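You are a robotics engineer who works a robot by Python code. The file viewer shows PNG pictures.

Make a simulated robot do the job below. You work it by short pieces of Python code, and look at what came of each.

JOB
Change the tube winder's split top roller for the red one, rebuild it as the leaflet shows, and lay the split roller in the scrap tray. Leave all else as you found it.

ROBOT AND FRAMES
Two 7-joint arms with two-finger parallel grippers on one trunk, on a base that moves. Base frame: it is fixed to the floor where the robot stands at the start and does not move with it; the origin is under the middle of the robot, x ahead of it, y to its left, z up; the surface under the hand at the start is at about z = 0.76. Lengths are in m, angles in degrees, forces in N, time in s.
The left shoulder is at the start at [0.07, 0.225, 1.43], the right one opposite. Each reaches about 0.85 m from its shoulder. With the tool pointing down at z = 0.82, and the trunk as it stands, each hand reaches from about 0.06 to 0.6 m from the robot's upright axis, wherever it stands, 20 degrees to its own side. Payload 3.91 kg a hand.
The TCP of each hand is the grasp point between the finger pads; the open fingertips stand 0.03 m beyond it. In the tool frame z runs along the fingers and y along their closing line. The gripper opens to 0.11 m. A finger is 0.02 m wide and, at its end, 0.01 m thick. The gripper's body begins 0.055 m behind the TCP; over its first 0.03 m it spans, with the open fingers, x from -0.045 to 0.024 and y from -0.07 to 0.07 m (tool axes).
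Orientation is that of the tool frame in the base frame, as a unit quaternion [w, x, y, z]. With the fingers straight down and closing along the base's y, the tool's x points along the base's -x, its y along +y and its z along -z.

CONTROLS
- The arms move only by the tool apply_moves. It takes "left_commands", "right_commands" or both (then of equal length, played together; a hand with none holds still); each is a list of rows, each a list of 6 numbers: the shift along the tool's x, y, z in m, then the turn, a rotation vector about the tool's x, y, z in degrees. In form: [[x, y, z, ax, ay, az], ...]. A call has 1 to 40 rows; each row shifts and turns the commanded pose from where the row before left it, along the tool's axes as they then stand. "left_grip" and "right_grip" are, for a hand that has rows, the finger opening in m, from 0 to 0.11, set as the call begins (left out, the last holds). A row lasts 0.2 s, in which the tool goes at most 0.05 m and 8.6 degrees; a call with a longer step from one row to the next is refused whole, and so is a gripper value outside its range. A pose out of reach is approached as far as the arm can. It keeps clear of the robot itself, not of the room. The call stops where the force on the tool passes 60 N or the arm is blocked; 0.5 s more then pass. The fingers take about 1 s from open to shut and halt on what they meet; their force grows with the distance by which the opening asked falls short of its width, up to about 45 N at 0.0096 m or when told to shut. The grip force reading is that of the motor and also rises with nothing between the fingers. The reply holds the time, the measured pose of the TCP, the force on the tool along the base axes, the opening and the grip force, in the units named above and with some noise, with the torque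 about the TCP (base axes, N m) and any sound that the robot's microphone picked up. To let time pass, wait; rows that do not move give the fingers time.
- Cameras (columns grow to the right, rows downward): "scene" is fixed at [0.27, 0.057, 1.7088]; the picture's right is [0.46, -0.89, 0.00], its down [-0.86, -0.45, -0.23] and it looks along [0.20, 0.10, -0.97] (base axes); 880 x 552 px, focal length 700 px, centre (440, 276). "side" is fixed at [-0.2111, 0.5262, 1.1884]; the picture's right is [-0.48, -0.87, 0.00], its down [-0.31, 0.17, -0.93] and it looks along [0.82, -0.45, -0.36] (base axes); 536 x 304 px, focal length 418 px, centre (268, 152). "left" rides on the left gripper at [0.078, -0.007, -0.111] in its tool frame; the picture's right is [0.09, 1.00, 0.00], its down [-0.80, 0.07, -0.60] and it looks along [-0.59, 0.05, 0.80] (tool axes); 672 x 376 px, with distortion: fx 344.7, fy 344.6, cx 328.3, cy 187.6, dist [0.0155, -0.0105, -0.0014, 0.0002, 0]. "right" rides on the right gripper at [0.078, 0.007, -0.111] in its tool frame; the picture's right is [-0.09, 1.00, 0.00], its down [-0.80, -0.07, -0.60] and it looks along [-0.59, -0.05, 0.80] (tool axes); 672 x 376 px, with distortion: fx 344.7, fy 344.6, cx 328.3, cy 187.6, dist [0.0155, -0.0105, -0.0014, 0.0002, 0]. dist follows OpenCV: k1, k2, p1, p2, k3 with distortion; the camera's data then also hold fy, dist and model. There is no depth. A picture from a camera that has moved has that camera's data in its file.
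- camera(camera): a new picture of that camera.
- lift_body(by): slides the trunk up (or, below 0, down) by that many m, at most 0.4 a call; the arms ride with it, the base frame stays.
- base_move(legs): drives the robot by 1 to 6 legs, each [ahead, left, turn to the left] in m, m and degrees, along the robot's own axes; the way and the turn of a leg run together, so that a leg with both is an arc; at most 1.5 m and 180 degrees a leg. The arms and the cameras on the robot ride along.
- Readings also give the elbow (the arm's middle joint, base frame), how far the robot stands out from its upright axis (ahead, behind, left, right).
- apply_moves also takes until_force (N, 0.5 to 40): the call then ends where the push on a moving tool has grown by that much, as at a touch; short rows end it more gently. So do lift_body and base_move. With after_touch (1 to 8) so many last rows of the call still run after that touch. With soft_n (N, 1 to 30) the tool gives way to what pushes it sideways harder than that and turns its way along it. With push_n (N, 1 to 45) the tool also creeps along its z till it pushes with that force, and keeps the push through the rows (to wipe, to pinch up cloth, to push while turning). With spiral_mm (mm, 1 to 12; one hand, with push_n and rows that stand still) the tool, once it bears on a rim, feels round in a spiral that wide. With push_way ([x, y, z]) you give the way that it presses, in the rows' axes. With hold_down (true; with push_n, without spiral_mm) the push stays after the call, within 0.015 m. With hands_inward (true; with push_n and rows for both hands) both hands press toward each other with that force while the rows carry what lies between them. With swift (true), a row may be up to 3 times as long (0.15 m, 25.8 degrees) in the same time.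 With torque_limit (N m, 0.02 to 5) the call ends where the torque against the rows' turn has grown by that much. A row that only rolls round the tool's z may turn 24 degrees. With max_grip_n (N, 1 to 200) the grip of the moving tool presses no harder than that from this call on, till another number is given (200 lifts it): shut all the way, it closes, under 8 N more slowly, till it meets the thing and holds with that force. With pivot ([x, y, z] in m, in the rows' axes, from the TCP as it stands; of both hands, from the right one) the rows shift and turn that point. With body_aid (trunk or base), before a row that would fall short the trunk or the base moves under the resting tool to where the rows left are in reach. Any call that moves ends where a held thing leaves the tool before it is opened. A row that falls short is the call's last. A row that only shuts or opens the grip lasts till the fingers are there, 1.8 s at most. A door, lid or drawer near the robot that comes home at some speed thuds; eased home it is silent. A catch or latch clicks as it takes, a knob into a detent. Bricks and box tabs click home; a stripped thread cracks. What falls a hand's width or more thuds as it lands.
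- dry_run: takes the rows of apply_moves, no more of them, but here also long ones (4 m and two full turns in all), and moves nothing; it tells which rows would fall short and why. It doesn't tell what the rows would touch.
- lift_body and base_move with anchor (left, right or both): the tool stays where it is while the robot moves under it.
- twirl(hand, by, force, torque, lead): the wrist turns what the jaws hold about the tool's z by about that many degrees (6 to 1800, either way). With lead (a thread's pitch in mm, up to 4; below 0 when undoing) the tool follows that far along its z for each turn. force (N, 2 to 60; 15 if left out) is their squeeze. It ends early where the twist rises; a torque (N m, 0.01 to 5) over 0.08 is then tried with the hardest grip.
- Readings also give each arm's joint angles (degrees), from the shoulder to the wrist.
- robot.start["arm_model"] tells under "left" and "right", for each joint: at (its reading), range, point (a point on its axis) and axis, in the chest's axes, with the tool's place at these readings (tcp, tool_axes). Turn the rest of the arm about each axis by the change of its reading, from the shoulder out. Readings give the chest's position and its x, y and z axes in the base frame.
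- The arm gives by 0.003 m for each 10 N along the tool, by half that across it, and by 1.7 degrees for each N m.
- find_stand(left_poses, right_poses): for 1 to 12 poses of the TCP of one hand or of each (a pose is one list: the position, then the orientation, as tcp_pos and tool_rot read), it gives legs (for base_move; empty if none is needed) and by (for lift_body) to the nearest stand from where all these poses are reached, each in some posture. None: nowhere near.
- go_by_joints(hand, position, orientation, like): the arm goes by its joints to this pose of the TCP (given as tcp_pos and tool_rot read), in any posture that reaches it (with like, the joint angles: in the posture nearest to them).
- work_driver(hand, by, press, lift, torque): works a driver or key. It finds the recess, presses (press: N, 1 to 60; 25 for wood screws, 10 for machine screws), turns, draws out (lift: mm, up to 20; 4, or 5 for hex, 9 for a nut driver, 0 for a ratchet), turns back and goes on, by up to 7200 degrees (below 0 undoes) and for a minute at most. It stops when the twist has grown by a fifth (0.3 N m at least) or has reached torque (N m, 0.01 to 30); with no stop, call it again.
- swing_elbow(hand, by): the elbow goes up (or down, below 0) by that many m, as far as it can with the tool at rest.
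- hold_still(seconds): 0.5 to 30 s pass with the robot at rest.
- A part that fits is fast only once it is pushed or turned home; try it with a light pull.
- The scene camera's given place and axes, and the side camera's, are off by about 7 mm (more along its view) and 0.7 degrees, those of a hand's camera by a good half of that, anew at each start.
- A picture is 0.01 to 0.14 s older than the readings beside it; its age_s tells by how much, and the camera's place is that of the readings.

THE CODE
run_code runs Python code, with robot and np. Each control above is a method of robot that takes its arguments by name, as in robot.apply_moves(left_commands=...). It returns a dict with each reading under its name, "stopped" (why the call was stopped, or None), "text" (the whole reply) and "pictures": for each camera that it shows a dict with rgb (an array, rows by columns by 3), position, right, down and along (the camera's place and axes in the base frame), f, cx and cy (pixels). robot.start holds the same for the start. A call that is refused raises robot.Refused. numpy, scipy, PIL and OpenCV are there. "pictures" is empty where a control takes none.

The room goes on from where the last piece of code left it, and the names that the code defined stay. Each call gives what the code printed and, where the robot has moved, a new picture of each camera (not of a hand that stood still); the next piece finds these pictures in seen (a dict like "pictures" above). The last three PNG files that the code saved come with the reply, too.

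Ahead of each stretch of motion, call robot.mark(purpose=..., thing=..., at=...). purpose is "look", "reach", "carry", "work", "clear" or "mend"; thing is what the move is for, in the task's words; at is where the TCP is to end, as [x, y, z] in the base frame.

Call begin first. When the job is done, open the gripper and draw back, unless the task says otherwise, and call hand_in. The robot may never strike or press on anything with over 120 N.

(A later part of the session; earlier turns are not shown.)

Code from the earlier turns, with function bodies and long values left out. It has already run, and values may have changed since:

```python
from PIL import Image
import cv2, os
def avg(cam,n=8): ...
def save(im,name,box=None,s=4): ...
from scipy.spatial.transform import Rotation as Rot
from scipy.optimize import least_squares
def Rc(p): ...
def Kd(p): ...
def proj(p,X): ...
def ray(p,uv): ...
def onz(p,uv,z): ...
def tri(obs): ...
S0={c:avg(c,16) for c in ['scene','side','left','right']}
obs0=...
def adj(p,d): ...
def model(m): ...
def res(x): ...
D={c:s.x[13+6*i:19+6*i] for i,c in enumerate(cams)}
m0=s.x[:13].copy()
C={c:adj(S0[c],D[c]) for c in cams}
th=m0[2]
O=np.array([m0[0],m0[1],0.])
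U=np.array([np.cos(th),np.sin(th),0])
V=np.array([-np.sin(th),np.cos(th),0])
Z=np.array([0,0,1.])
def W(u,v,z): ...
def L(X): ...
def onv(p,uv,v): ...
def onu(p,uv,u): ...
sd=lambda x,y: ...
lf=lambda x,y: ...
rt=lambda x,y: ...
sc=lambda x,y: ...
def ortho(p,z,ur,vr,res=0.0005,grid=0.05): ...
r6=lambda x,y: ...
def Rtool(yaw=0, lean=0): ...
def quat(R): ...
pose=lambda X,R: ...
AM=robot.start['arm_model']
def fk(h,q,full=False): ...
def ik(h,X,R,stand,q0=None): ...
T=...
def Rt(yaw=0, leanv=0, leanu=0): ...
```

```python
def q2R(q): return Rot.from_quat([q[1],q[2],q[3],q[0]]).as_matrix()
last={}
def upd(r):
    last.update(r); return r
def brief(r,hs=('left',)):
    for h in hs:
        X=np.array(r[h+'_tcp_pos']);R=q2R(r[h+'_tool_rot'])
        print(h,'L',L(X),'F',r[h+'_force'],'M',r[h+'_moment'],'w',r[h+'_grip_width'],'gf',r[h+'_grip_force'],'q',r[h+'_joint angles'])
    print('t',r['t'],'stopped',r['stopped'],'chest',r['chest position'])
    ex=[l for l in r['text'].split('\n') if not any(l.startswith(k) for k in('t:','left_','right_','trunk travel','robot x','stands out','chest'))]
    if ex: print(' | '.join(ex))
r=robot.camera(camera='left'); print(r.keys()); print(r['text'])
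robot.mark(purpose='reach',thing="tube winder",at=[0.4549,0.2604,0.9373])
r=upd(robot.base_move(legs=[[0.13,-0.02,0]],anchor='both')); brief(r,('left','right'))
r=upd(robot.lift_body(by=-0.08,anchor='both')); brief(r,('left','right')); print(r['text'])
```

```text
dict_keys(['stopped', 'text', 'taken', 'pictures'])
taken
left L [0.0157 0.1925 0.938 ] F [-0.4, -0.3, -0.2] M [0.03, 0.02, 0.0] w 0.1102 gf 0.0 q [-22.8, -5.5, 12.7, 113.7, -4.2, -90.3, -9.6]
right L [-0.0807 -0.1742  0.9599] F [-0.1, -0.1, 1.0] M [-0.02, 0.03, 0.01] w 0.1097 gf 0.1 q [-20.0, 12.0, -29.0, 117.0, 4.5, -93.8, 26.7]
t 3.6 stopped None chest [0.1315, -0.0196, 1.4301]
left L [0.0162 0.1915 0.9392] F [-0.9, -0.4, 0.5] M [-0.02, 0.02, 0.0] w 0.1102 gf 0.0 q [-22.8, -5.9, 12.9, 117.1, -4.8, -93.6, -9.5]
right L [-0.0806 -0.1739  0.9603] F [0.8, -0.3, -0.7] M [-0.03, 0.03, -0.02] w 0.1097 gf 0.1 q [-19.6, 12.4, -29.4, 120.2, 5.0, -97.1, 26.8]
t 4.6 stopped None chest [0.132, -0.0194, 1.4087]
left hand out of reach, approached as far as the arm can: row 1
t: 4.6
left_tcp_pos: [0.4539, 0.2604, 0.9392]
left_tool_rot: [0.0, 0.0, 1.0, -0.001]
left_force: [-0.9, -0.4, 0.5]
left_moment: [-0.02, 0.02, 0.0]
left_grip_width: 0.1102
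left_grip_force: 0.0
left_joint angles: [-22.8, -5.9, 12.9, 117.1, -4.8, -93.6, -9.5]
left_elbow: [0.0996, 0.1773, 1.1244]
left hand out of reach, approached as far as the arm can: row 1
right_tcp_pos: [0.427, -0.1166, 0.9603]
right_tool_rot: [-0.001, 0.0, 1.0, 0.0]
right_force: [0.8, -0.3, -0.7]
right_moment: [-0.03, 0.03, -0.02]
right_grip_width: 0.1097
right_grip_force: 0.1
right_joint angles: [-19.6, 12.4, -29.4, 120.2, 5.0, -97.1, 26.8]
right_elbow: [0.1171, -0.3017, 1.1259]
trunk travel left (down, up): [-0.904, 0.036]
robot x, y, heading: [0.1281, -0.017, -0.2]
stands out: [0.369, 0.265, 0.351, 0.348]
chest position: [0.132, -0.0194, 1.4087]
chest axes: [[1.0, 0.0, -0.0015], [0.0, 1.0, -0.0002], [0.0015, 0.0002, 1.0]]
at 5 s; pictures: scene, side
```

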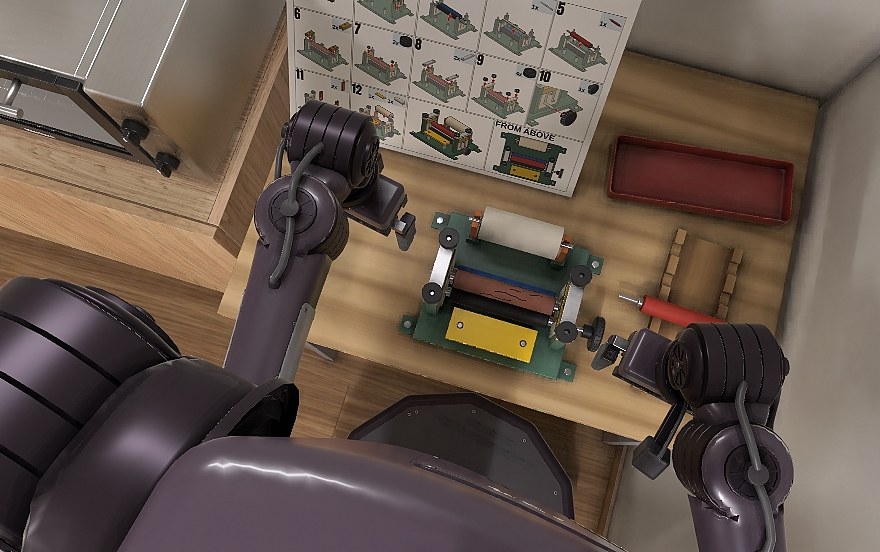

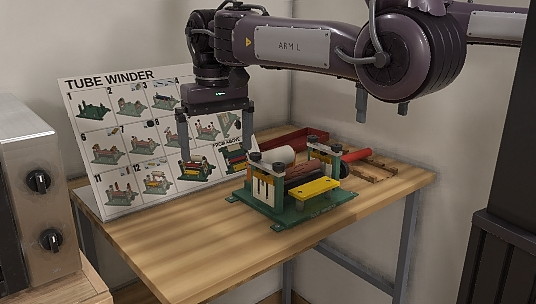

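```python
def cur(h): return np.array(last[h+'_tcp_pos']),q2R(last[h+'_tool_rot'])
def rows_from(X0,R0,poses):
    rows=[]
    for X,R in poses:
        rows.append([float(a) for a in np.r_[R0.T@(X-X0),np.degrees(Rot.from_matrix(R0.T@R).as_rotvec())]]); X0,R0=X,R
    return rows
def dry(h,poses):
    r=robot.dry_run(**{h+'_commands':rows_from(*cur(h),poses)}); return r['text']
print(1,dry('left',[(W(0.016,0.19,1.0),cur('left')[1])]))
print(2,dry('left',[(W(-0.036,0.084,0.94),Rt()),(W(-0.036,0.084,0.86),Rt()),(W(-0.036,0.084,0.94),Rt()),(W(-0.06,0.2,0.93),Rt()),(W(-0.06,0.2,0.79),Rt()),(W(0.08,0.27,0.79),Rt())]))
print(3,dry('left',[(W(0.036,-0.084,0.94),Rt()),(W(0.036,-0.084,0.86),Rt()),(W(-0.036,-0.084,0.86),Rt()),(W(-0.036,-0.084,0.94),Rt())]))
print(4,dry('left',[(W(0.0,0.0,0.94),Rt(45)),(W(0.045,-0.2,0.93),Rt(87,0,15)),(W(0.045,-0.245,0.808),Rt(87,0,15))]))
print(5,dry('left',[(W(0.0,0.0,0.94),Rt(-45)),(W(0.045,-0.2,0.93),Rt(-93,0,15)),(W(0.045,-0.245,0.808),Rt(-93,0,15))]))
print(6,dry('right',[(W(-0.17,-0.24,0.94),Rt(90)),(W(0,0,0.94),Rt(90)),(W(0,0,0.85),Rt(90))]))
print(7,dry('right',[(W(-0.17,-0.24,0.94),Rt(-90)),(W(0,0,0.94),Rt(-90)),(W(0,0,0.85),Rt(-90))]))
```

```text
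1 left hand would fall short: row 1 (row 1: the arm would meet the robot's body; short by 0.056 m and 0.0 degrees; another posture of the arm reaches the last pose; with body_aid the robot looks for a place from which the rows are in reach)
2 left hand would fall short: row 5, 6 (row 5: the arm would meet the robot's body; short by 0.128 m and 0.0 degrees; another posture of the arm reaches the last pose; with body_aid the robot looks for a place from which the rows are in reach)
3 left hand would fall short: row 3, 4 (row 3: the arm would meet the other arm; short by 0.013 m and 0.0 degrees; another posture of the arm reaches the last pose; with body_aid the robot looks for a place from which the rows are in reach)
4 left hand would fall short: row 2, 3 (row 2: the arm would meet the robot's body; short by 0.084 m and 18.0 degrees; the last pose is in reach with the trunk moved by -0.05 m; with body_aid the robot looks for a place from which the rows are in reach)
5 left hand would fall short: row 2, 3 (row 2: the arm would meet the robot's body; short by 0.067 m and 16.0 degrees; the last pose is in reach with the trunk moved by -0.05 m; with body_aid the robot looks for a place from which the rows are in reach)
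6 every row is in reach
7 every row is in reach
at 5 s; pictures: scene, side
```

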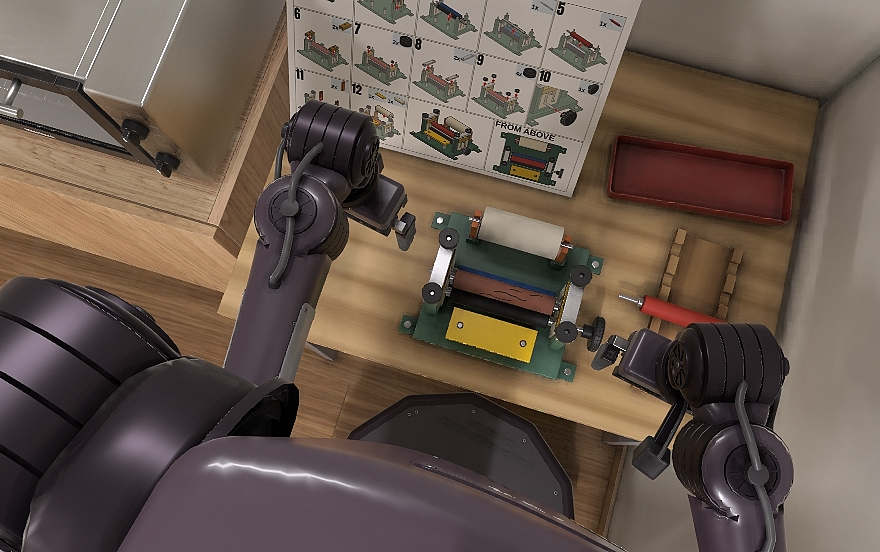

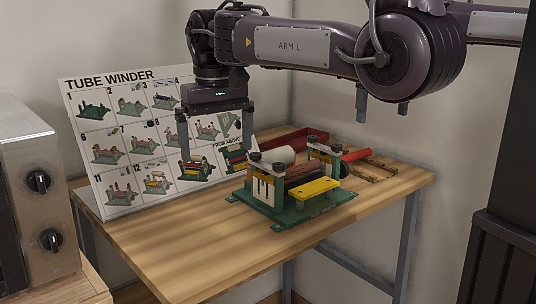

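```python
for u,v in[(-0.06,0.18),(-0.02,0.18),(0.02,0.18),(0.06,0.18),(0.10,0.18),(-0.02,0.23),(0.02,0.23),(0.06,0.23),(0.1,0.23),(0.06,0.28)]:
    print(u,v,dry('left',[(W(-0.036,0.084,0.93),Rt()),(W(-0.036,0.084,0.895),Rt()),(W(-0.036,0.084,0.93),Rt()),(W(u,v,0.92),Rt()),(W(u,v,0.79),Rt()),(W(u,v,0.92),Rt()),(W(0.036,0.084,0.93),Rt())])[:140])
print(dry('left',[(W(0.0,0.0,0.94),Rt(45,0,15)),(W(0.045,-0.15,0.93),Rt(87,0,25)),(W(0.045,-0.245,0.808),Rt(87,0,25))]))
```

```text
-0.06 0.18 every row is in reach
-0.02 0.18 every row is in reach
0.02 0.18 every row is in reach
0.06 0.18 every row is in reach
0.1 0.18 every row is in reach
-0.02 0.23 left hand would fall short: row 5, 6, 7 (row 5: the arm would meet the robot's body; short by 0.108 m and 0.0 degrees; another posture of th
0.02 0.23 every row is in reach
0.06 0.23 every row is in reach
0.1 0.23 every row is in reach
0.06 0.28 every row is in reach
left hand would fall short: row 1, 2, 3 (row 1: the arm would meet the robot's body; short by 0.037 m and 11.0 degrees; another posture of the arm reaches the last pose; with body_aid the robot looks for a place from which the rows are in reach)
at 5 s; pictures: scene, side
```

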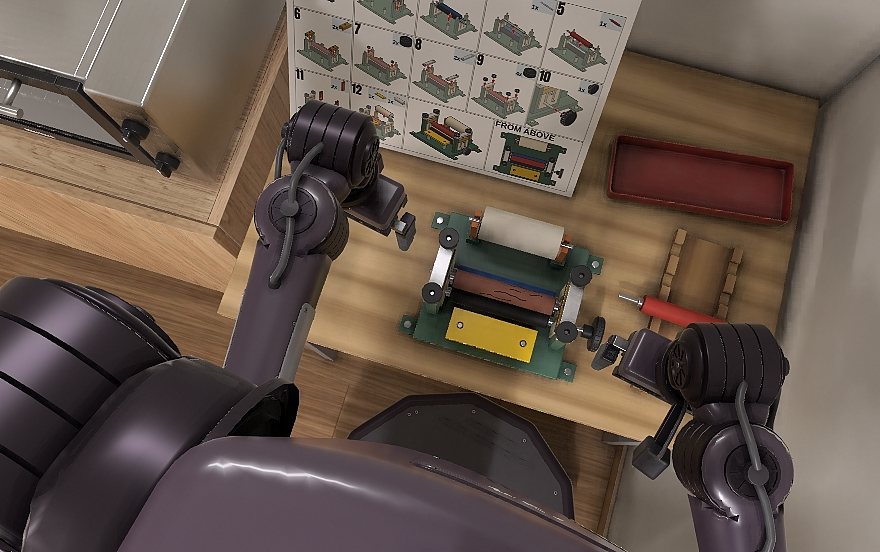

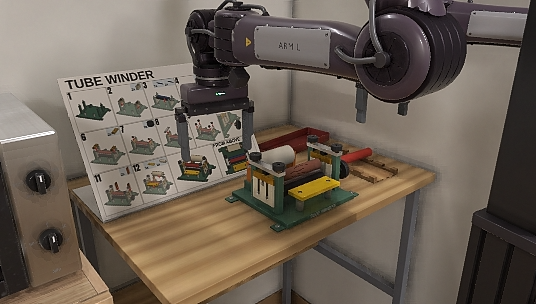

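```python
from scipy.spatial.transform import Slerp
CMD={}
def cmd(h):
    return CMD.get(h) or cur(h)
def plan(X0,R0,wps,vmax=0.04,acc=0.012,rmax=7.5,blend=0.03,vend=0.004,n=None):
    """smooth path through waypoints [(X,R)], corners rounded; returns poses per row"""
    P=[X0]+[np.array(w[0],float) for w in wps]; Rs=[R0]+[w[1] for w in wps]
    sl=Slerp(np.arange(len(P)),Rot.from_matrix(np.array(Rs)))
    pts=[];par=[]
    def seg(a,b,ta,tb):
        for s in np.linspace(0,1,40): pts.append(a+(b-a)*s);par.append(ta+(tb-ta)*s)
    a=P[0];ta=0
    for i in range(1,len(P)-1):
        l0=np.linalg.norm(P[i]-P[i-1])+1e-9;l1=np.linalg.norm(P[i+1]-P[i])+1e-9
        b=wps[i-1][2] if len(wps[i-1])>2 else blend
        d0=min(b,l0*(0.5 if i>1 else 1));d1=min(b,l1*(0.5 if i<len(P)-2 else 1))
        A=P[i]+(P[i-1]-P[i])*d0/l0;B=P[i]+(P[i+1]-P[i])*d1/l1;tA=i-d0/l0;tB=i+d1/l1
        seg(a,A,ta,tA)
        for s in np.linspace(0,1,30):
            pts.append((1-s)**2*A+2*s*(1-s)*P[i]+s*s*B);par.append((1-s)**2*tA+2*s*(1-s)*i+s*s*tB)
        a=B;ta=tB
    seg(a,P[-1],ta,len(P)-1)
    pts=np.array(pts);par=np.clip(np.array(par),0,len(P)-1);RR=sl(par)
    dl=np.linalg.norm(np.diff(pts,axis=0),axis=1);da=np.degrees((RR[:-1].inv()*RR[1:]).magnitude())
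    ds=np.maximum(dl,da/rmax*vmax)+1e-12; S=np.r_[0,np.cumsum(ds)]
    g=np.linspace(0,S[-1],400)
    v=np.minimum(vmax,np.minimum(np.sqrt(2*acc*g+vend**2),np.sqrt(1.2*acc*(S[-1]-g)+vend**2)))
    # slow in tight bends
    pg=np.stack([np.interp(g,S,pts[:,k]) for k in range(3)],1); dg=g[1]-g[0]
    kap=np.r_[0,np.linalg.norm(np.diff(pg,2,axis=0),axis=1)/dg**2,0]
    kap=np.convolve(kap,np.ones(9)/9,'same')
    v=np.minimum(v,np.maximum(0.01,np.sqrt(acc/(kap+1e-6))))
    for i in range(1,400): v[i]=min(v[i],np.sqrt(v[i-1]**2+2*acc*dg))
    for i in range(398,-1,-1): v[i]=min(v[i],np.sqrt(v[i+1]**2+2*acc*dg))
    t=np.r_[0,np.cumsum(dg/((v[1:]+v[:-1])/2))]
    N=n or max(1,int(np.ceil(t[-1])))
    sg=np.interp(np.arange(1,N+1)/N*t[-1],t,g)
    out=[(np.array([np.interp(x,S,pts[:,k]) for k in range(3)]),sl([np.interp(x,S,par)]).as_matrix()[0]) for x in sg]
    return out
def send(h,poses,grip=None,quiet=False,start=None,**kw):
    X0,R0=start or cmd(h); rows=rows_from(X0,R0,poses)
    a={h+'_commands':rows}
    if grip is not None: a[h+'_grip']=grip
    r=upd(robot.apply_moves(**a,**kw))
    if r['stopped'] or 'out of reach' in r['text'] or any(k in kw for k in('push_n','soft_n')): CMD[h]=cur(h)
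    else: CMD[h]=poses[-1]
    if not quiet:
        brief(r,(h,)); X,R=cur(h); print('   meas-cmd mm',((L(X)-L(poses[-1][0]))*1000).round(1),'deg',np.degrees(Rot.from_matrix(R@poses[-1][1].T).as_rotvec()).round(2),'rows',len(rows))
    return r
def go(h,wps,grip=None,pk={},**kw):
    return send(h,plan(*cmd(h),wps,**pk),grip,**kw)
def mark(p,thing,X): robot.mark(purpose=p,thing=thing,at=[float(a) for a in X])
shots=[]
def shot(cam='left',n=8,tag=''):
    ps=[robot.camera(camera=cam)['pictures'][cam] for i in range(n)]
    p=dict(ps[-1]); p['rgb']=np.clip(np.mean([q['rgb'].astype(np.float32) for q in ps],0),0,255).astype(np.uint8)
    for k in('position','right','down','along'): p[k]=np.mean([q[k] for q in ps],0)
    p['spread']=np.std([q['position'] for q in ps],0)
    p['cam']=cam;p['tag']=tag
    if cam in('left','right'): p['tcp']=cur(cam);p['w']=last[cam+'_grip_width']
    shots.append(p); return p
pA=shot(tag='afterbase')
X=W(-0.036,0.0844,0.928)
mark('reach','front left nut',W(-0.036,0.0844,0.898))
r=go('left',[(X,Rt())],0.044)
pB=shot(tag='overFL'); print(pB['spread'],pA['position'],S0['left']['position'])
save(pB['rgb'],'a.png',None,2); save(pA['rgb'],'b.png',None,2)
```

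```text
left L [-0.0378  0.0852  0.926 ] F [0.2, -0.4, 0.2] M [-0.01, -0.01, 0.0] w 0.0443 gf 0.1 q [-28.5, 8.5, -15.0, 119.4, 5.4, -90.0, 22.3]
t 6.9 stopped None chest [0.1318, -0.0195, 1.4088]
left joints allow a turn about the tool's z of: [200.0, -200.0]
   meas-cmd mm [-1.8  0.8 -2. ] deg [ 0.32  0.26 -0.09] rows 7
[0. 0. 0.] [0.375  0.2547 1.0508] [0.3768 0.2536 1.0493]
at 7 s; pictures: scene, left, side, a.png, b.png
```

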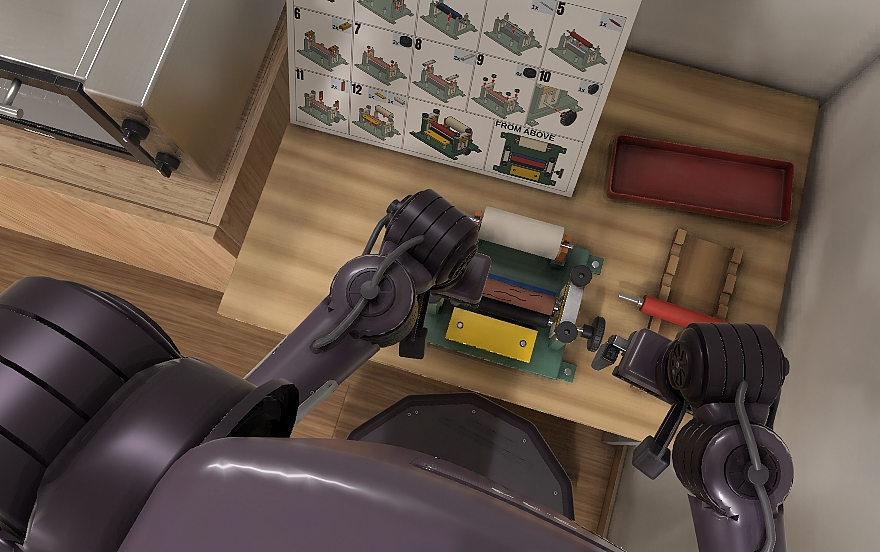

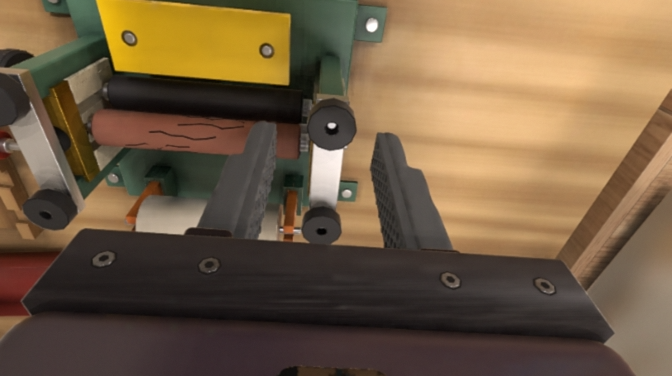

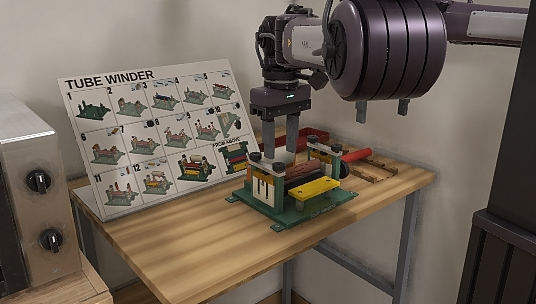

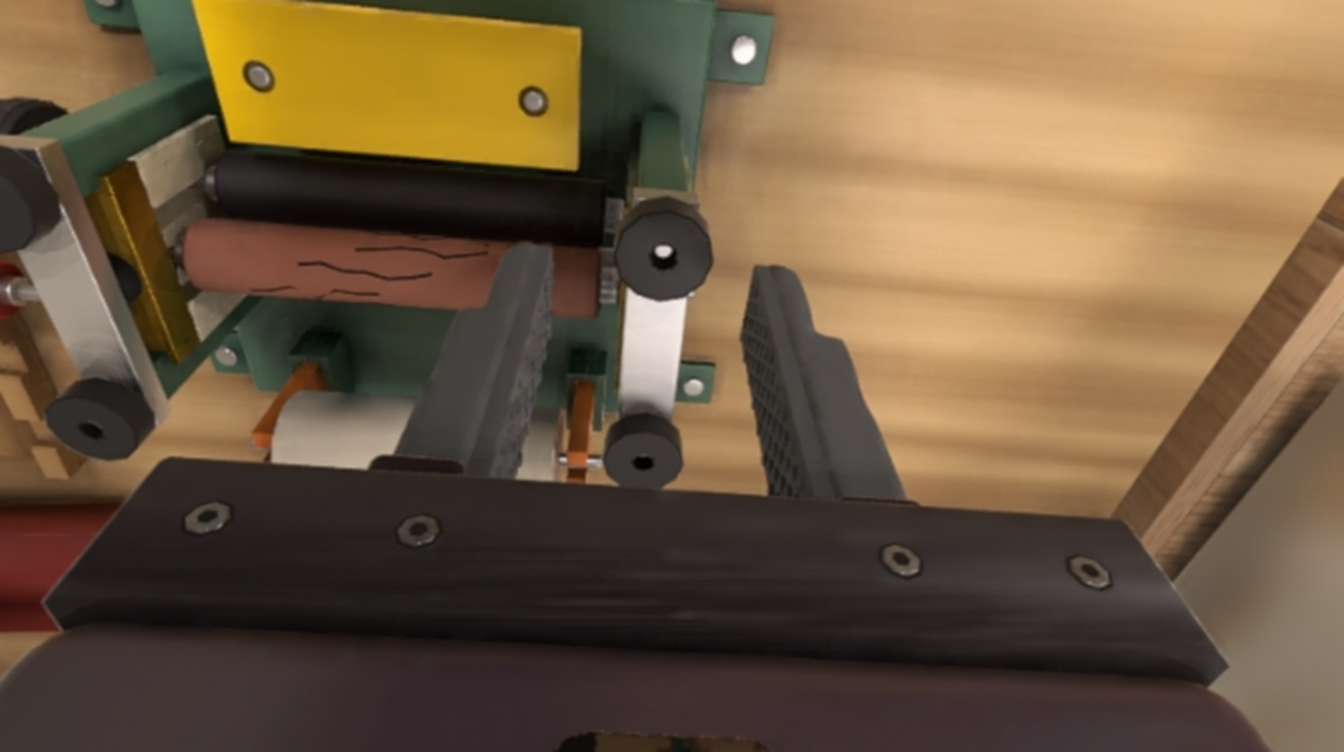

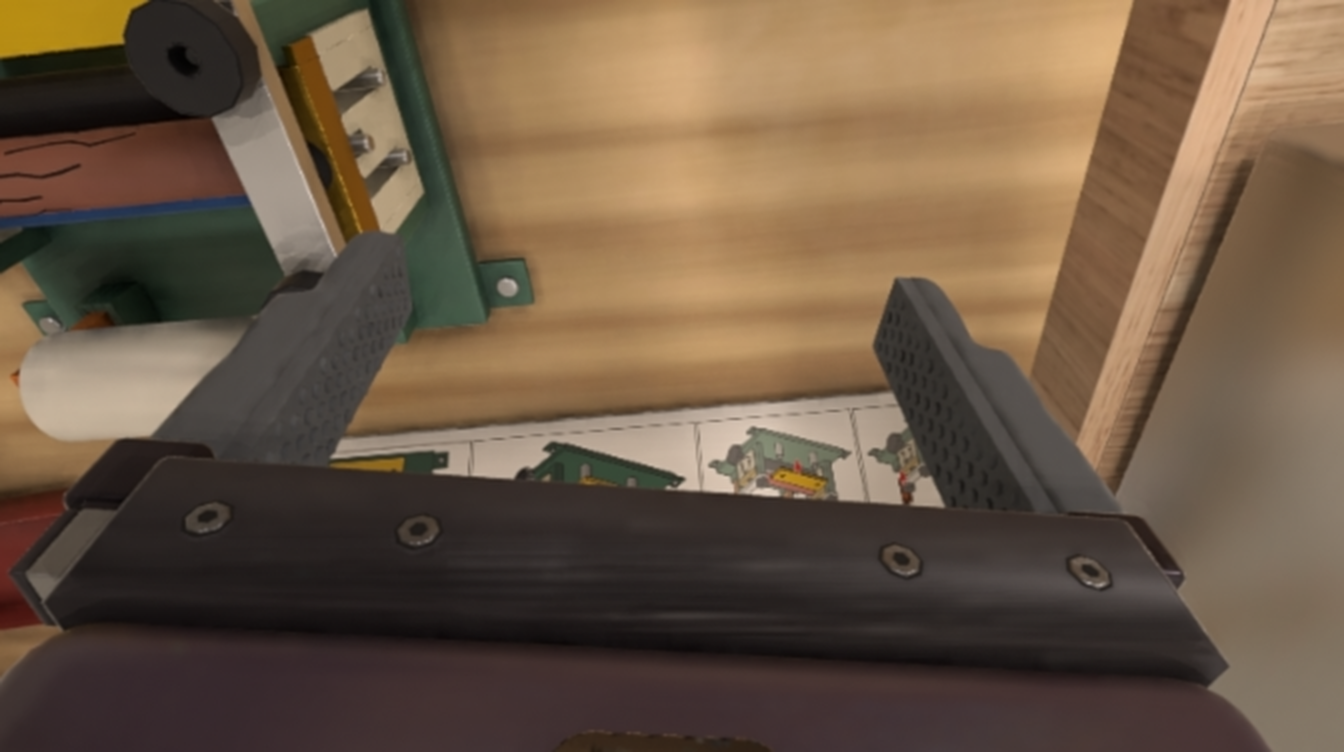

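```python
def gridcrop(im,box,s,step=10):
    c=cv2.resize(im[box[1]:box[3],box[0]:box[2]],None,fx=s,fy=s,interpolation=cv2.INTER_CUBIC)
    c=(255*(c/255.)**0.7).astype(np.uint8)
    for x in range(-(-box[0]//step)*step,box[2],step):
        cv2.line(c,((x-box[0])*s,0),((x-box[0])*s,8),(0,255,255),1); cv2.putText(c,str(x),((x-box[0])*s+2,18),0,0.4,(0,255,255),1)
    for y in range(-(-box[1]//step)*step,box[3],step):
        cv2.line(c,(0,(y-box[1])*s),(8,(y-box[1])*s),(0,255,255),1); cv2.putText(c,str(y),(10,(y-box[1])*s+4),0,0.4,(0,255,255),1)
    return c
def sv(name,*ims):
    H=max(i.shape[0] for i in ims)
    Image.fromarray(np.hstack([np.pad(i,((0,H-i.shape[0]),(0,4),(0,0))) for i in ims])).save(name)
sv('a.png',gridcrop(pB['rgb'],(240,90,420,200),8))
sv('b.png',gridcrop(pA['rgb'],(150,100,230,200),8),gridcrop(pA['rgb'],(420,100,500,200),8))
def mount(p):
    X,R=p['tcp']; return R.T@(p['position']-X),Rc(p)@R
print(mount(pA),mount(pB))
```

```text
(array([ 0.0789, -0.0059, -0.1116]), array([[ 0.0874,  0.9961,  0.    ],
       [-0.8033,  0.0705, -0.5914],
       [-0.5892,  0.0517,  0.8063]])) (array([ 0.0797, -0.007 , -0.1131]), array([[ 0.085 ,  0.9964,  0.0031],
       [-0.802 ,  0.0704, -0.5932],
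       [-0.5913,  0.048 ,  0.8051]]))
at 7 s; pictures: a.png, b.png
```

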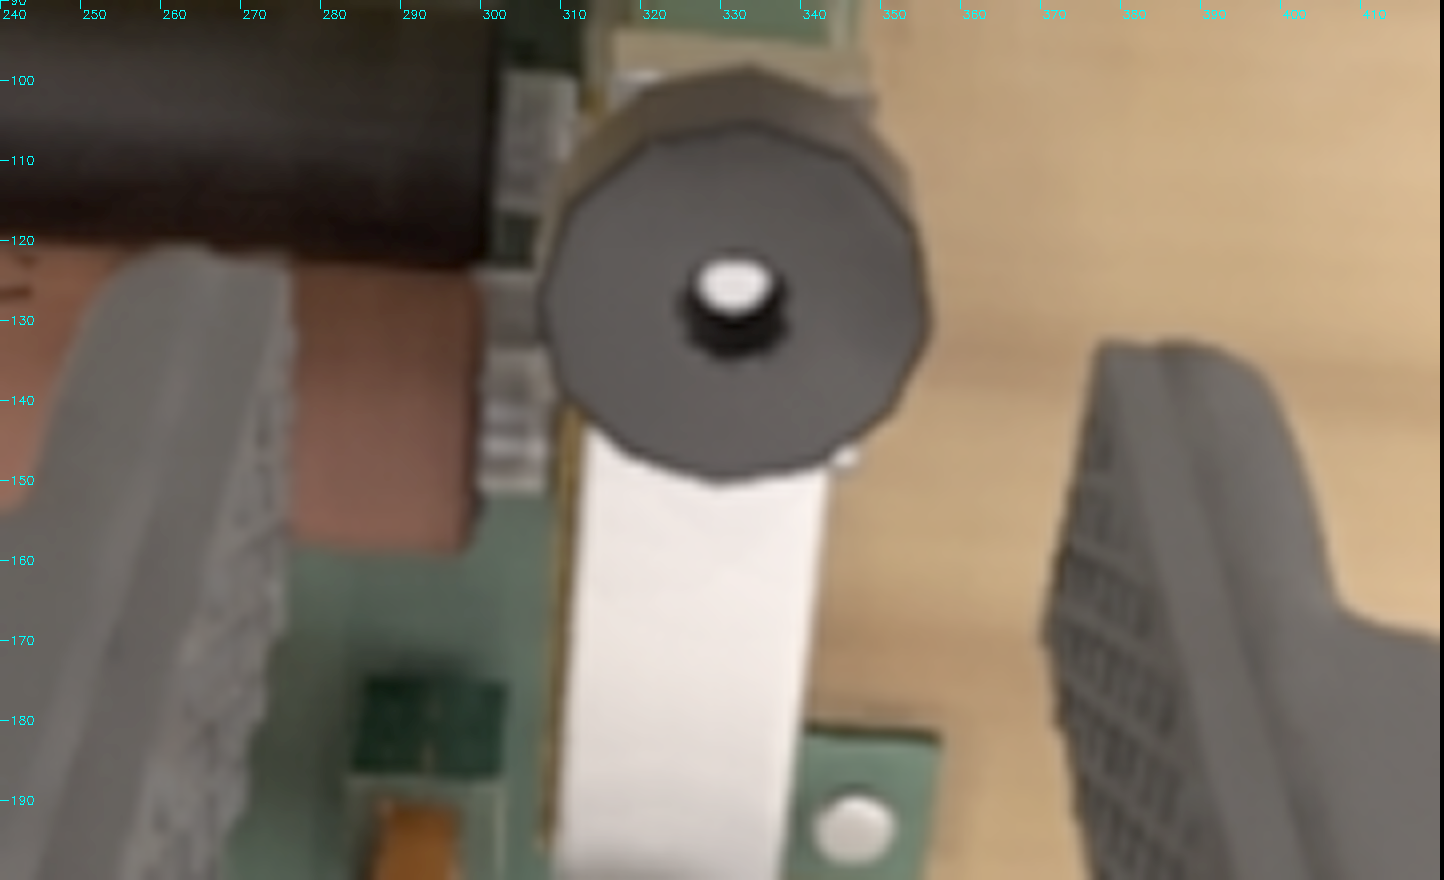

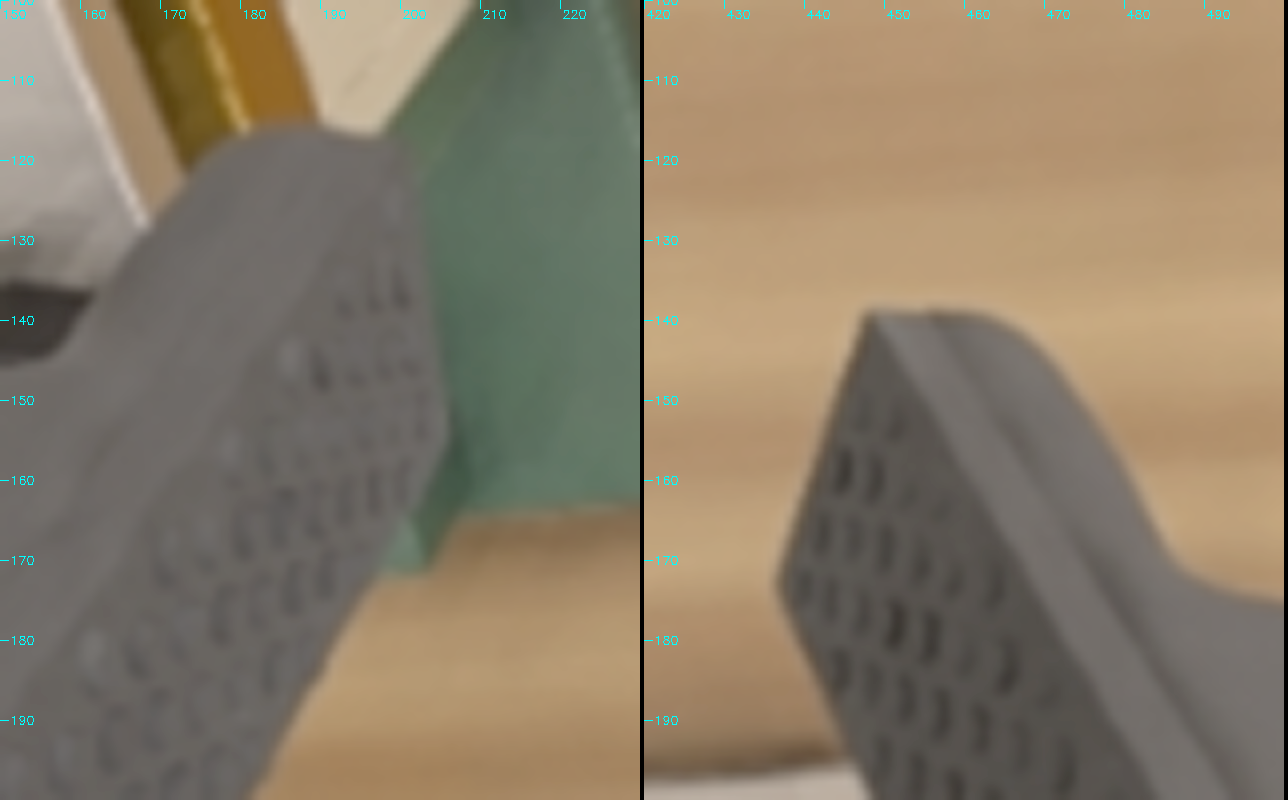

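```python
print(seen['left']['position'],pB['position'],seen['left']['along'],pB['along'])
def blob(p,uv,r=5,bright=True):
    # centroid of bright/dark blob around uv, continuous coords (pixel centre = index+0.5)
    g=p['rgb'].astype(float).mean(2); x0,y0=int(uv[0]),int(uv[1])
    c=g[max(0,y0-r):y0+r+1,max(0,x0-r):x0+r+1]; yy,xx=np.mgrid[max(0,y0-r):y0+r+1,max(0,x0-r):x0+r+1]
    c=c if bright else -c
    m=(xx+.5-uv[0])**2+(yy+.5-uv[1])**2<=r*r
    lo,hi=np.percentile(c[m],15),np.percentile(c[m],92); w=np.clip((c-lo)/(hi-lo)*2-0.5,0,1)*m
    return np.array([(w*(xx+.5)).sum(),(w*(yy+.5)).sum()])/w.sum()
sv('a.png',gridcrop(pB['rgb'],(0,0,200,240),6))
sv('b.png',gridcrop(pB['rgb'],(240,0,400,260),5))
for uv,r,b in[((371.5,25),9,True),((346.7,193.6),7,True),((113,178),7,True),((129,38),5,True),((267,50.5),5,True),((321.5,231),8,False),((46,215),8,False)]: print(uv,blob(pB,uv,r,b))
for uv,r,b in[((253.5,143.3),8,True),((24,162.5),6,True),((91,30),11,False)]: print(uv,blob(pA,uv,r,b))
```

```text
[0.3442 0.1236 1.0393] [0.3442 0.1236 1.0393] [ 0.5685  0.1611 -0.8068] [ 0.5685  0.1611 -0.8068]
(371.5, 25) [372.1844  25.8551]
(346.7, 193.6) [347.0647 193.7387]
(113, 178) [112.8811 178.4774]
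(129, 38) [130.2951  37.5061]
(267, 50.5) [267.4081  50.6444]
(321.5, 231) [321.6353 231.6932]
(46, 215) [ 45.6951 215.4912]
(253.5, 143.3) [254.0198 143.7343]
(24, 162.5) [ 24.2421 163.3891]
(91, 30) [90.8537 30.4912]
at 7 s; pictures: a.png, b.png
```

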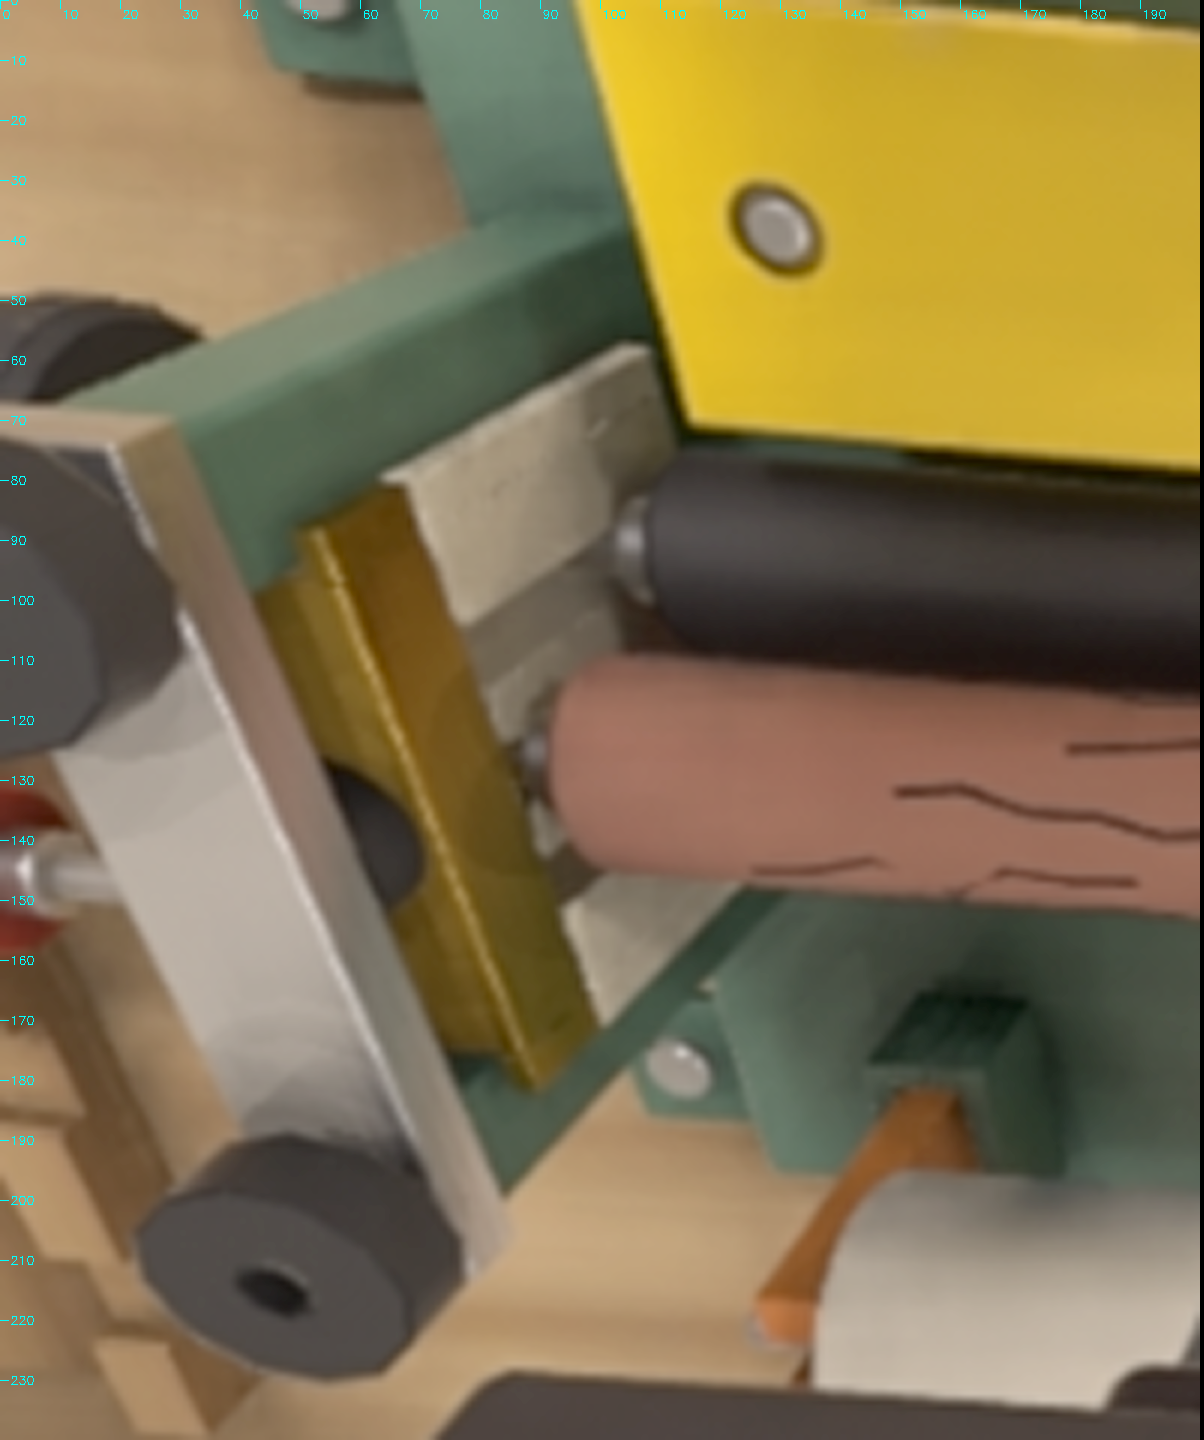

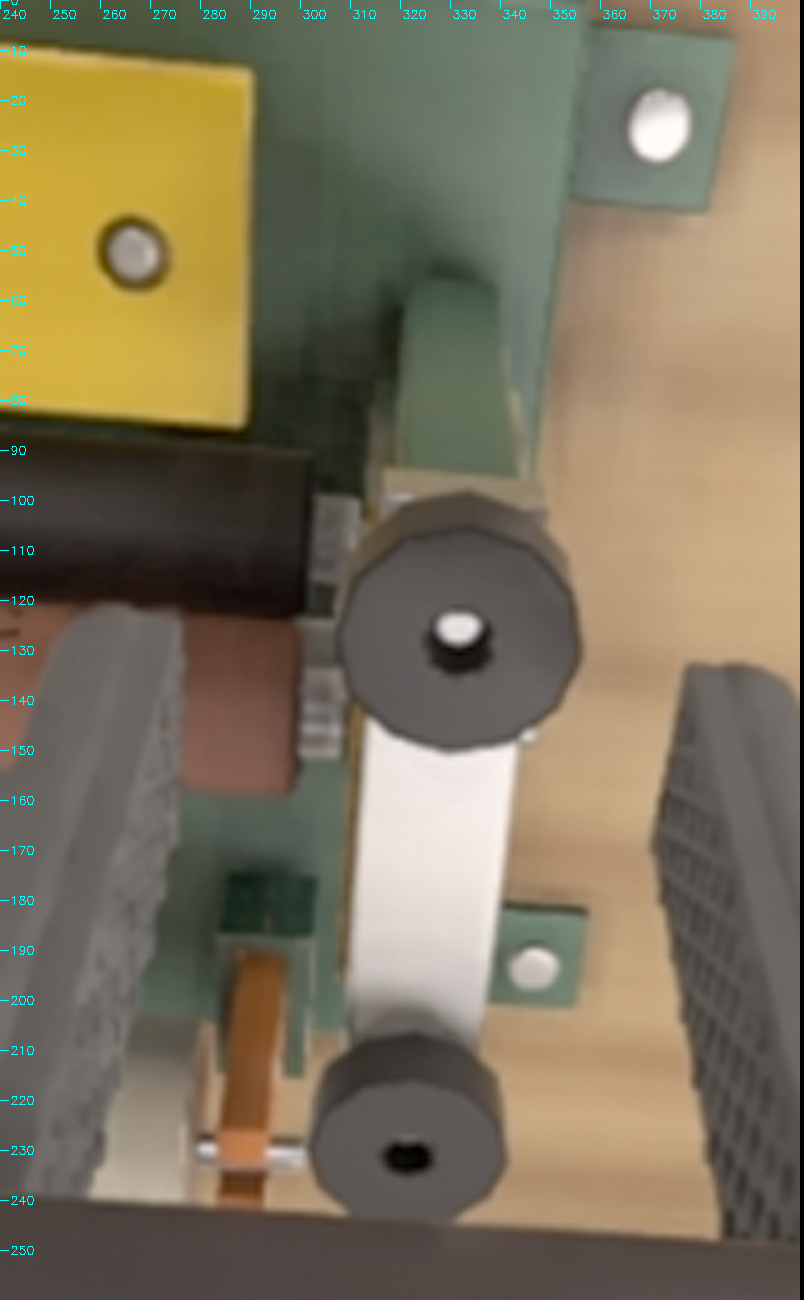

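```python
MP=np.array([0.078,-0.007,-0.111]); 
a_=np.array([-0.5915,0.051,0.8045]);a_/=np.linalg.norm(a_); r_=np.array([0.0868,0.996,0.0007]); r_-=a_*(r_@a_); r_/=np.linalg.norm(r_)
MR=np.array([r_,np.cross(a_,r_),a_])
def toolcam(base,X,R,dm,MP=MP,MR=MR):
    q=dict(base); Rm=Rot.from_rotvec(dm[3:]).as_matrix()@MR
    q['position']=X+R@(MP+dm[:3]); q['right'],q['down'],q['along']=Rm@R.T
    return q
def tool_from_pic(p,MP=MP,MR=MR):
    R=(MR.T@Rc(p)).T; R=Rot.from_matrix(R).as_matrix(); return p['position']-R@MP,R
def toolmeas(p):
    X1,R1=tool_from_pic(p); X2,R2=p['tcp']
    return (X1+X2)/2,Rot.from_matrix(np.array([R1,R2])).mean().as_matrix()
p0=dict(S0['left']); p0['tcp']=(np.array(robot.start['left_tcp_pos']),q2R(robot.start['left_tool_rot']))
obs0['scene'].update(cBL=sc(325,585),cFL=sc(277,742),cBR=sc(738,707),cFR=sc(697,863))
obs0['right'].update(cFR=(495,25),cBR=(496,83.6),cBL=(663,40.6))
LS=[(p0,obs0['left']),(pA,dict(bBL=(253.7,143.5),bBR=(24.2,163.2),nFL=(91,30))),
    (pB,dict(bFL=(372,25.4),bBL=(346.8,193.7),bBR=(113,178.2),yR=(129.4,38.2),yL=(266.8,50.6),nBL=(321.6,231.4),nBR=(45.5,215.4),nFL=(331.7,127.8),cFL=(290.5,13.5),cBL=(289.2,85.3),cBR=(114.7,70.5)))]
FING=[((1,0.0443/2),(377.2,132.5)),((-1,0.0443/2),(370.2,169.5)),((1,-0.0443/2),(276.3,122.6)),((1,0.055),(447.8,138.7)),((-1,0.055),(436.4,172.8)),((1,-0.055),(200.3,117.3)),((-1,-0.055),(206.2,154.5))]
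def localmodel(m):
    zb,bw,bF,bB,nw,nd,zn,yw,yd,zy,cw,cF,cB=m
    return dict(bBL=(bB,bw,zb),bBR=(bB,-bw,zb),bFL=(bF,bw,zb),bFR=(bF,-bw,zb),nBL=(nd,nw,zn),nBR=(nd,-nw,zn),nFL=(-nd,nw,zn),nFR=(-nd,-nw,zn),yL=(yd,yw,zy),yR=(yd,-yw,zy),cBL=(cB,cw,zy),cBR=(cB,-cw,zy),cFL=(cF,cw,zy),cFR=(cF,-cw,zy))
oc=['scene','side','right']
def unpack(x):
    x0,y0,t=x[:3]; u=np.array([np.cos(t),np.sin(t),0]);v=np.array([-np.sin(t),np.cos(t),0])
    LM=localmodel(x[3:16]); return LM,{k:np.array([x0,y0,0])+a*u+b*v+c*Z for k,(a,b,c) in LM.items()}
def res2(x):
    LM,M=unpack(x); r=[]
    for i,c in enumerate(oc):
        d=x[16+6*i:22+6*i]; p=adj(S0[c],d); ks=list(obs0[c])
        r+=list(((proj(p,[M[k] for k in ks])-np.array([obs0[c][k] for k in ks]))/0.4).ravel())
        s=1 if c in('scene','side') else 0.6
        r+=list(d[:3]/(np.array([0.004,0.004,0.007])*s))+list(d[3:]/(np.radians(0.45)*s))
    dm=x[34:40]; fw,fy=x[40:42]
    r+=list(dm[:3]/0.003)+list(dm[3:]/np.radians(0.3))+[(fw-0.01)/0.001,fy/0.0007]
    pc=toolcam(pB,np.zeros(3),np.eye(3),dm)
    r+=list(((proj(pc,[(sx*fw,y+np.sign(y)*fy,0.03) for (sx,y),_ in FING])-np.array([uv for _,uv in FING]))/0.6).ravel())
    for i,(p,ob) in enumerate(LS):
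        d=x[42+6*i:48+6*i]; X,R=toolmeas(p); q=toolcam(p,X+d[:3],Rot.from_rotvec(d[3:]).as_matrix()@R,dm); ks=list(ob)
        r+=list(((proj(q,[M[k] for k in ks])-np.array([ob[k] for k in ks]))/0.4).ravel())
        r+=list(d[:3]/0.0007)+list(d[3:]/np.radians(0.12))
    return np.array(r)
def solveBA():
    global s2,LM,DM,O,U,V,th,C
    x0=np.r_[m0,0.058,-0.075,-0.033,D['scene'],D['side'],D['right'],np.zeros(6),0.01,0,np.zeros(6*len(LS))]
    s2=least_squares(res2,x0,x_scale=0.01,loss='soft_l1',f_scale=2)
    x=s2.x; sd_=np.sqrt(np.diag(np.linalg.inv(s2.jac.T@s2.jac)))
    print('cost',s2.cost,len(s2.fun),'pose',x[:2],np.degrees(x[2]),sd_[:3]); print(x[3:16],'\n',sd_[3:16]); print('mount',x[34:37],np.degrees(x[37:40]),sd_[34:37],'fing',x[40:42])
    for i in range(len(LS)): print(i,(x[42+6*i:45+6*i]*1000).round(1),np.degrees(x[45+6*i:48+6*i]).round(2))
    LM=unpack(x)[0]; DM=x[34:40].copy(); th=x[2]; O=np.array([x[0],x[1],0.]);U=np.array([np.cos(th),np.sin(th),0]);V=np.array([-np.sin(th),np.cos(th),0])
    for i,c in enumerate(oc): C[c]=adj(S0[c],x[16+6*i:22+6*i]); D[c]=x[16+6*i:22+6*i].copy()
solveBA(); print(s2.fun.round(1))
for p,_ in LS: print(L(tool_from_pic(p)[0]),L(p['tcp'][0]))
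```

```text
cost 34.4646668878338 156 pose [0.4719 0.0729] 10.959335571826628 [0.0009 0.0009 0.0023]
[ 0.7641  0.1127 -0.0659  0.0887  0.0842  0.0363  0.8765  0.0421 -0.0541
  0.8102  0.0564 -0.076  -0.0331] 
 [0.0019 0.0006 0.0005 0.0007 0.0005 0.0002 0.0013 0.0003 0.0004 0.0016
 0.0003 0.0005 0.0003]
mount [0.0014 0.0005 0.0003] [-0.1637 -0.4368  0.236 ] [0.0006 0.0004 0.0009] fing [0.0097 0.0006]
0 [-0.5  0.4  0.3] [ 0.   -0.06  0.08]
1 [-0.1 -0.1 -0.4] [0.09 0.01 0.01]
2 [ 0.8 -0.7  0.3] [-0.05  0.07 -0.12]
[ 0.4  0.4 -0.8  0.4 -0.2  0.2  0.6 -0.6  0.5 -0.4  0.9  0.2 -0.1 -0.7
  0.4  0.1  0.7  0.1 -0.2  0.4 -1.8 -0.2 -1.1 -0.4  0.5 -0.5 -0.3  1.1
  0.5 -0.9 -0.1 -0.1  0.7 -0.1 -0.4 -0.1 -0.2 -0.1  0.3 -0.8  0.2 -0.1
 -0.2 -0.1 -0.3  0.6  0.2 -0.5 -0.2  0.3  0.9  0.8  0.   0.3 -1.2  0.6
 -0.5 -0.   0.2  0.   0.3 -0.1 -0.2 -0.6  0.2 -0.3  0.1  1.  -0.1  0.4
  1.  -1.7 -2.1  1.3  0.2 -0.3  2.3 -1.7  0.4 -1.3  0.2  0.6  0.5  0.2
  0.1 -0.5 -1.5  0.8 -0.3  0.9  0.  -0.4 -0.2 -2.4 -0.3  1.8  0.6 -0.9
 -0.2  0.7  0.9 -0.3 -0.4  0.9  0.5  0.1  0.   0.7 -0.1 -0.4 -0.7  0.5
  0.4  0.  -0.5  0.6 -0.5  0.3  0.6 -0.2 -0.1 -0.2 -0.1 -0.2 -0.5  0.8
  0.1  0.1  0.3 -0.3  0.5 -0.2 -0.3  0.2 -0.4 -0.5 -0.1 -0.2 -0.1 -0.2
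  0.2 -0.7  1.1  1.3 -0.9  2.1 -1.  -0.4  0.2 -0.5  1.1 -0.9  0.4 -0.5
  0.6 -1. ]
[0.0187 0.1875 0.9382] [0.0189 0.1873 0.9373]
[0.017  0.1889 0.9396] [0.018  0.1875 0.9392]
[-0.0381  0.081   0.928 ] [-0.0364  0.0814  0.926 ]
at 7 s; pictures: none, as the robot has not moved
```

```python
def camof(i):
    p=LS[i][0]; d=s2.x[42+6*i:48+6*i]; X,R=toolmeas(p); X=X+d[:3]; R=Rot.from_rotvec(d[3:]).as_matrix()@R
    q=toolcam(p,X,R,DM); q['T']=(X,R); return q
cA,cB=camof(1),camof(2); c0=camof(0)
print('tool',L(cB['T'][0]))
t=L(onz(cB,[(333.5,105),(307.3,128),(356.3,130),(330.3,150.5)],0.8765)); print('nut verts',t)
print('nut bottom',L(onu(cB,[(333.6,98.2)],t[0,0])))
s6=lambda x,y:np.array([x/6,y/6])
t=L(onz(cB,[s6(135,1235),s6(404,1320),s6(385,1372),s6(293,1135)],0.8765)); print('nutBR',t)
print('bridgeR inner',L(onv(cB,[s6(113,446),s6(180,428),s6(472,1275),s6(512,1237)],-0.0842+0.0085)))
print('goldR inner',L(onv(cB,[s6(315,530),s6(405,487),s6(535,1090),s6(603,1028),s6(645,350)],-0.0842+0.0105)))
print('goldL outer',L(onv(c0,[lf(712,108),lf(770,80),lf(912,10),lf(1055,472)],0.0842+0.0105)))
print('bridgeL outer',L(onv(c0,[lf(640,185),lf(838,648),lf(610,0),lf(860,620)],0.0842+0.0085)))
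print('bridge top w',L(onz(cB,[(312.8,150),(343,150),(309.3,198),(338,198),(316,99.5),(349,101.5)],0.8645)))
print('gold w',L(onz(cB,[(310.3,150),(307,195)],0.844)))
print('roller ends',L(onz(cB,[(300,140),(91.5,127)],0.824)), 'collar',L(onz(cB,[(309,128)],0.824)))
print('stud',L(onu(cB,[(331.7,125.3)],-0.0363)))
```

```text
tool [-0.0366  0.0804  0.9273]
nut verts [[-0.049   0.0837  0.8765]
 [-0.0354  0.0714  0.8765]
 [-0.0364  0.0967  0.8765]
 [-0.0232  0.0844  0.8765]]
nut bottom [[-0.049   0.0839  0.8676]]
nutBR [[ 0.0299 -0.0949  0.8765]
 [ 0.0392 -0.0725  0.8765]
 [ 0.0469 -0.077   0.8765]
 [ 0.0158 -0.0747  0.8765]]
bridgeR inner [[-0.0454 -0.0757  0.8616]
 [-0.0445 -0.0757  0.8539]
 [ 0.0455 -0.0757  0.8622]
 [ 0.0462 -0.0757  0.8548]]
goldR inner [[-0.0325 -0.0737  0.8457]
 [-0.0319 -0.0737  0.832 ]
 [ 0.0321 -0.0737  0.8457]
 [ 0.033  -0.0737  0.8316]
 [-0.032  -0.0737  0.7847]]
goldL outer [[-0.0321  0.0947  0.847 ]
 [-0.0322  0.0947  0.8317]
 [-0.0324  0.0947  0.7834]
 [ 0.0328  0.0947  0.7833]]
bridgeL outer [[-0.0283  0.0927  0.8631]
 [ 0.0239  0.0927  0.8618]
 [-0.0436  0.0927  0.855 ]
 [ 0.0238  0.0927  0.8545]]
bridge top w [[-0.0158  0.0751  0.8645]
 [-0.0173  0.0925  0.8645]
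 [ 0.0193  0.075   0.8645]
 [ 0.0178  0.0932  0.8645]
 [-0.0463  0.0749  0.8645]
 [-0.0466  0.0923  0.8645]]
gold w [[-0.004   0.0736  0.844 ]
 [ 0.0327  0.0733  0.844 ]]
roller ends [[ 0.0001  0.066   0.824 ]
 [ 0.0022 -0.0745  0.824 ]] collar [[-0.0095  0.0717  0.824 ]]
stud [[-0.0363  0.084   0.873 ]]
at 7 s; pictures: none, as the robot has not moved
```

```python
CMD['left']=cB['T']
NY=-15
Xn=W(-0.0363,0.0842,0.8955)
mark('reach','front left nut',Xn)
r=go('left',[(W(-0.0363,0.0842,0.908),Rt(NY),0.012),(Xn,Rt(NY))],0.04)
def grip(h,w,**kw):
    r=upd(robot.apply_moves(**{h+'_commands':[[0]*6],h+'_grip':w},**kw)); brief(r,(h,)); return r
r=grip('left',0.0,max_grip_n=40)
p=shot(tag='nutFL gripped'); sv('a.png',gridcrop(p['rgb'],(240,90,420,260),6))
```

```text
left L [-0.0367  0.0853  0.8953] F [-0.4, -0.1, -0.6] M [0.05, 0.01, 0.01] w 0.0403 gf 0.0 q [-29.0, 6.2, -11.5, 114.2, -1.5, -84.3, 10.7]
t 8.6 stopped None chest [0.1318, -0.0195, 1.4088]
left joints allow a turn about the tool's z of: [260.0, -240.0]
   meas-cmd mm [-0.4  1.1 -0.2] deg [-0.46  0.02  0.03] rows 6
left L [-0.0354  0.0847  0.8942] F [0.3, -1.2, 1.0] M [0.09, -0.02, 0.02] w 0.024 gf 36.6 q [-29.0, 6.7, -11.9, 114.3, -1.3, -84.0, 11.0]
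t 9.7 stopped None chest [0.132, -0.0198, 1.4088]
left joints allow a turn about the tool's z of: [260.0, -240.0]
at 10 s; pictures: scene, left, side, a.png
```

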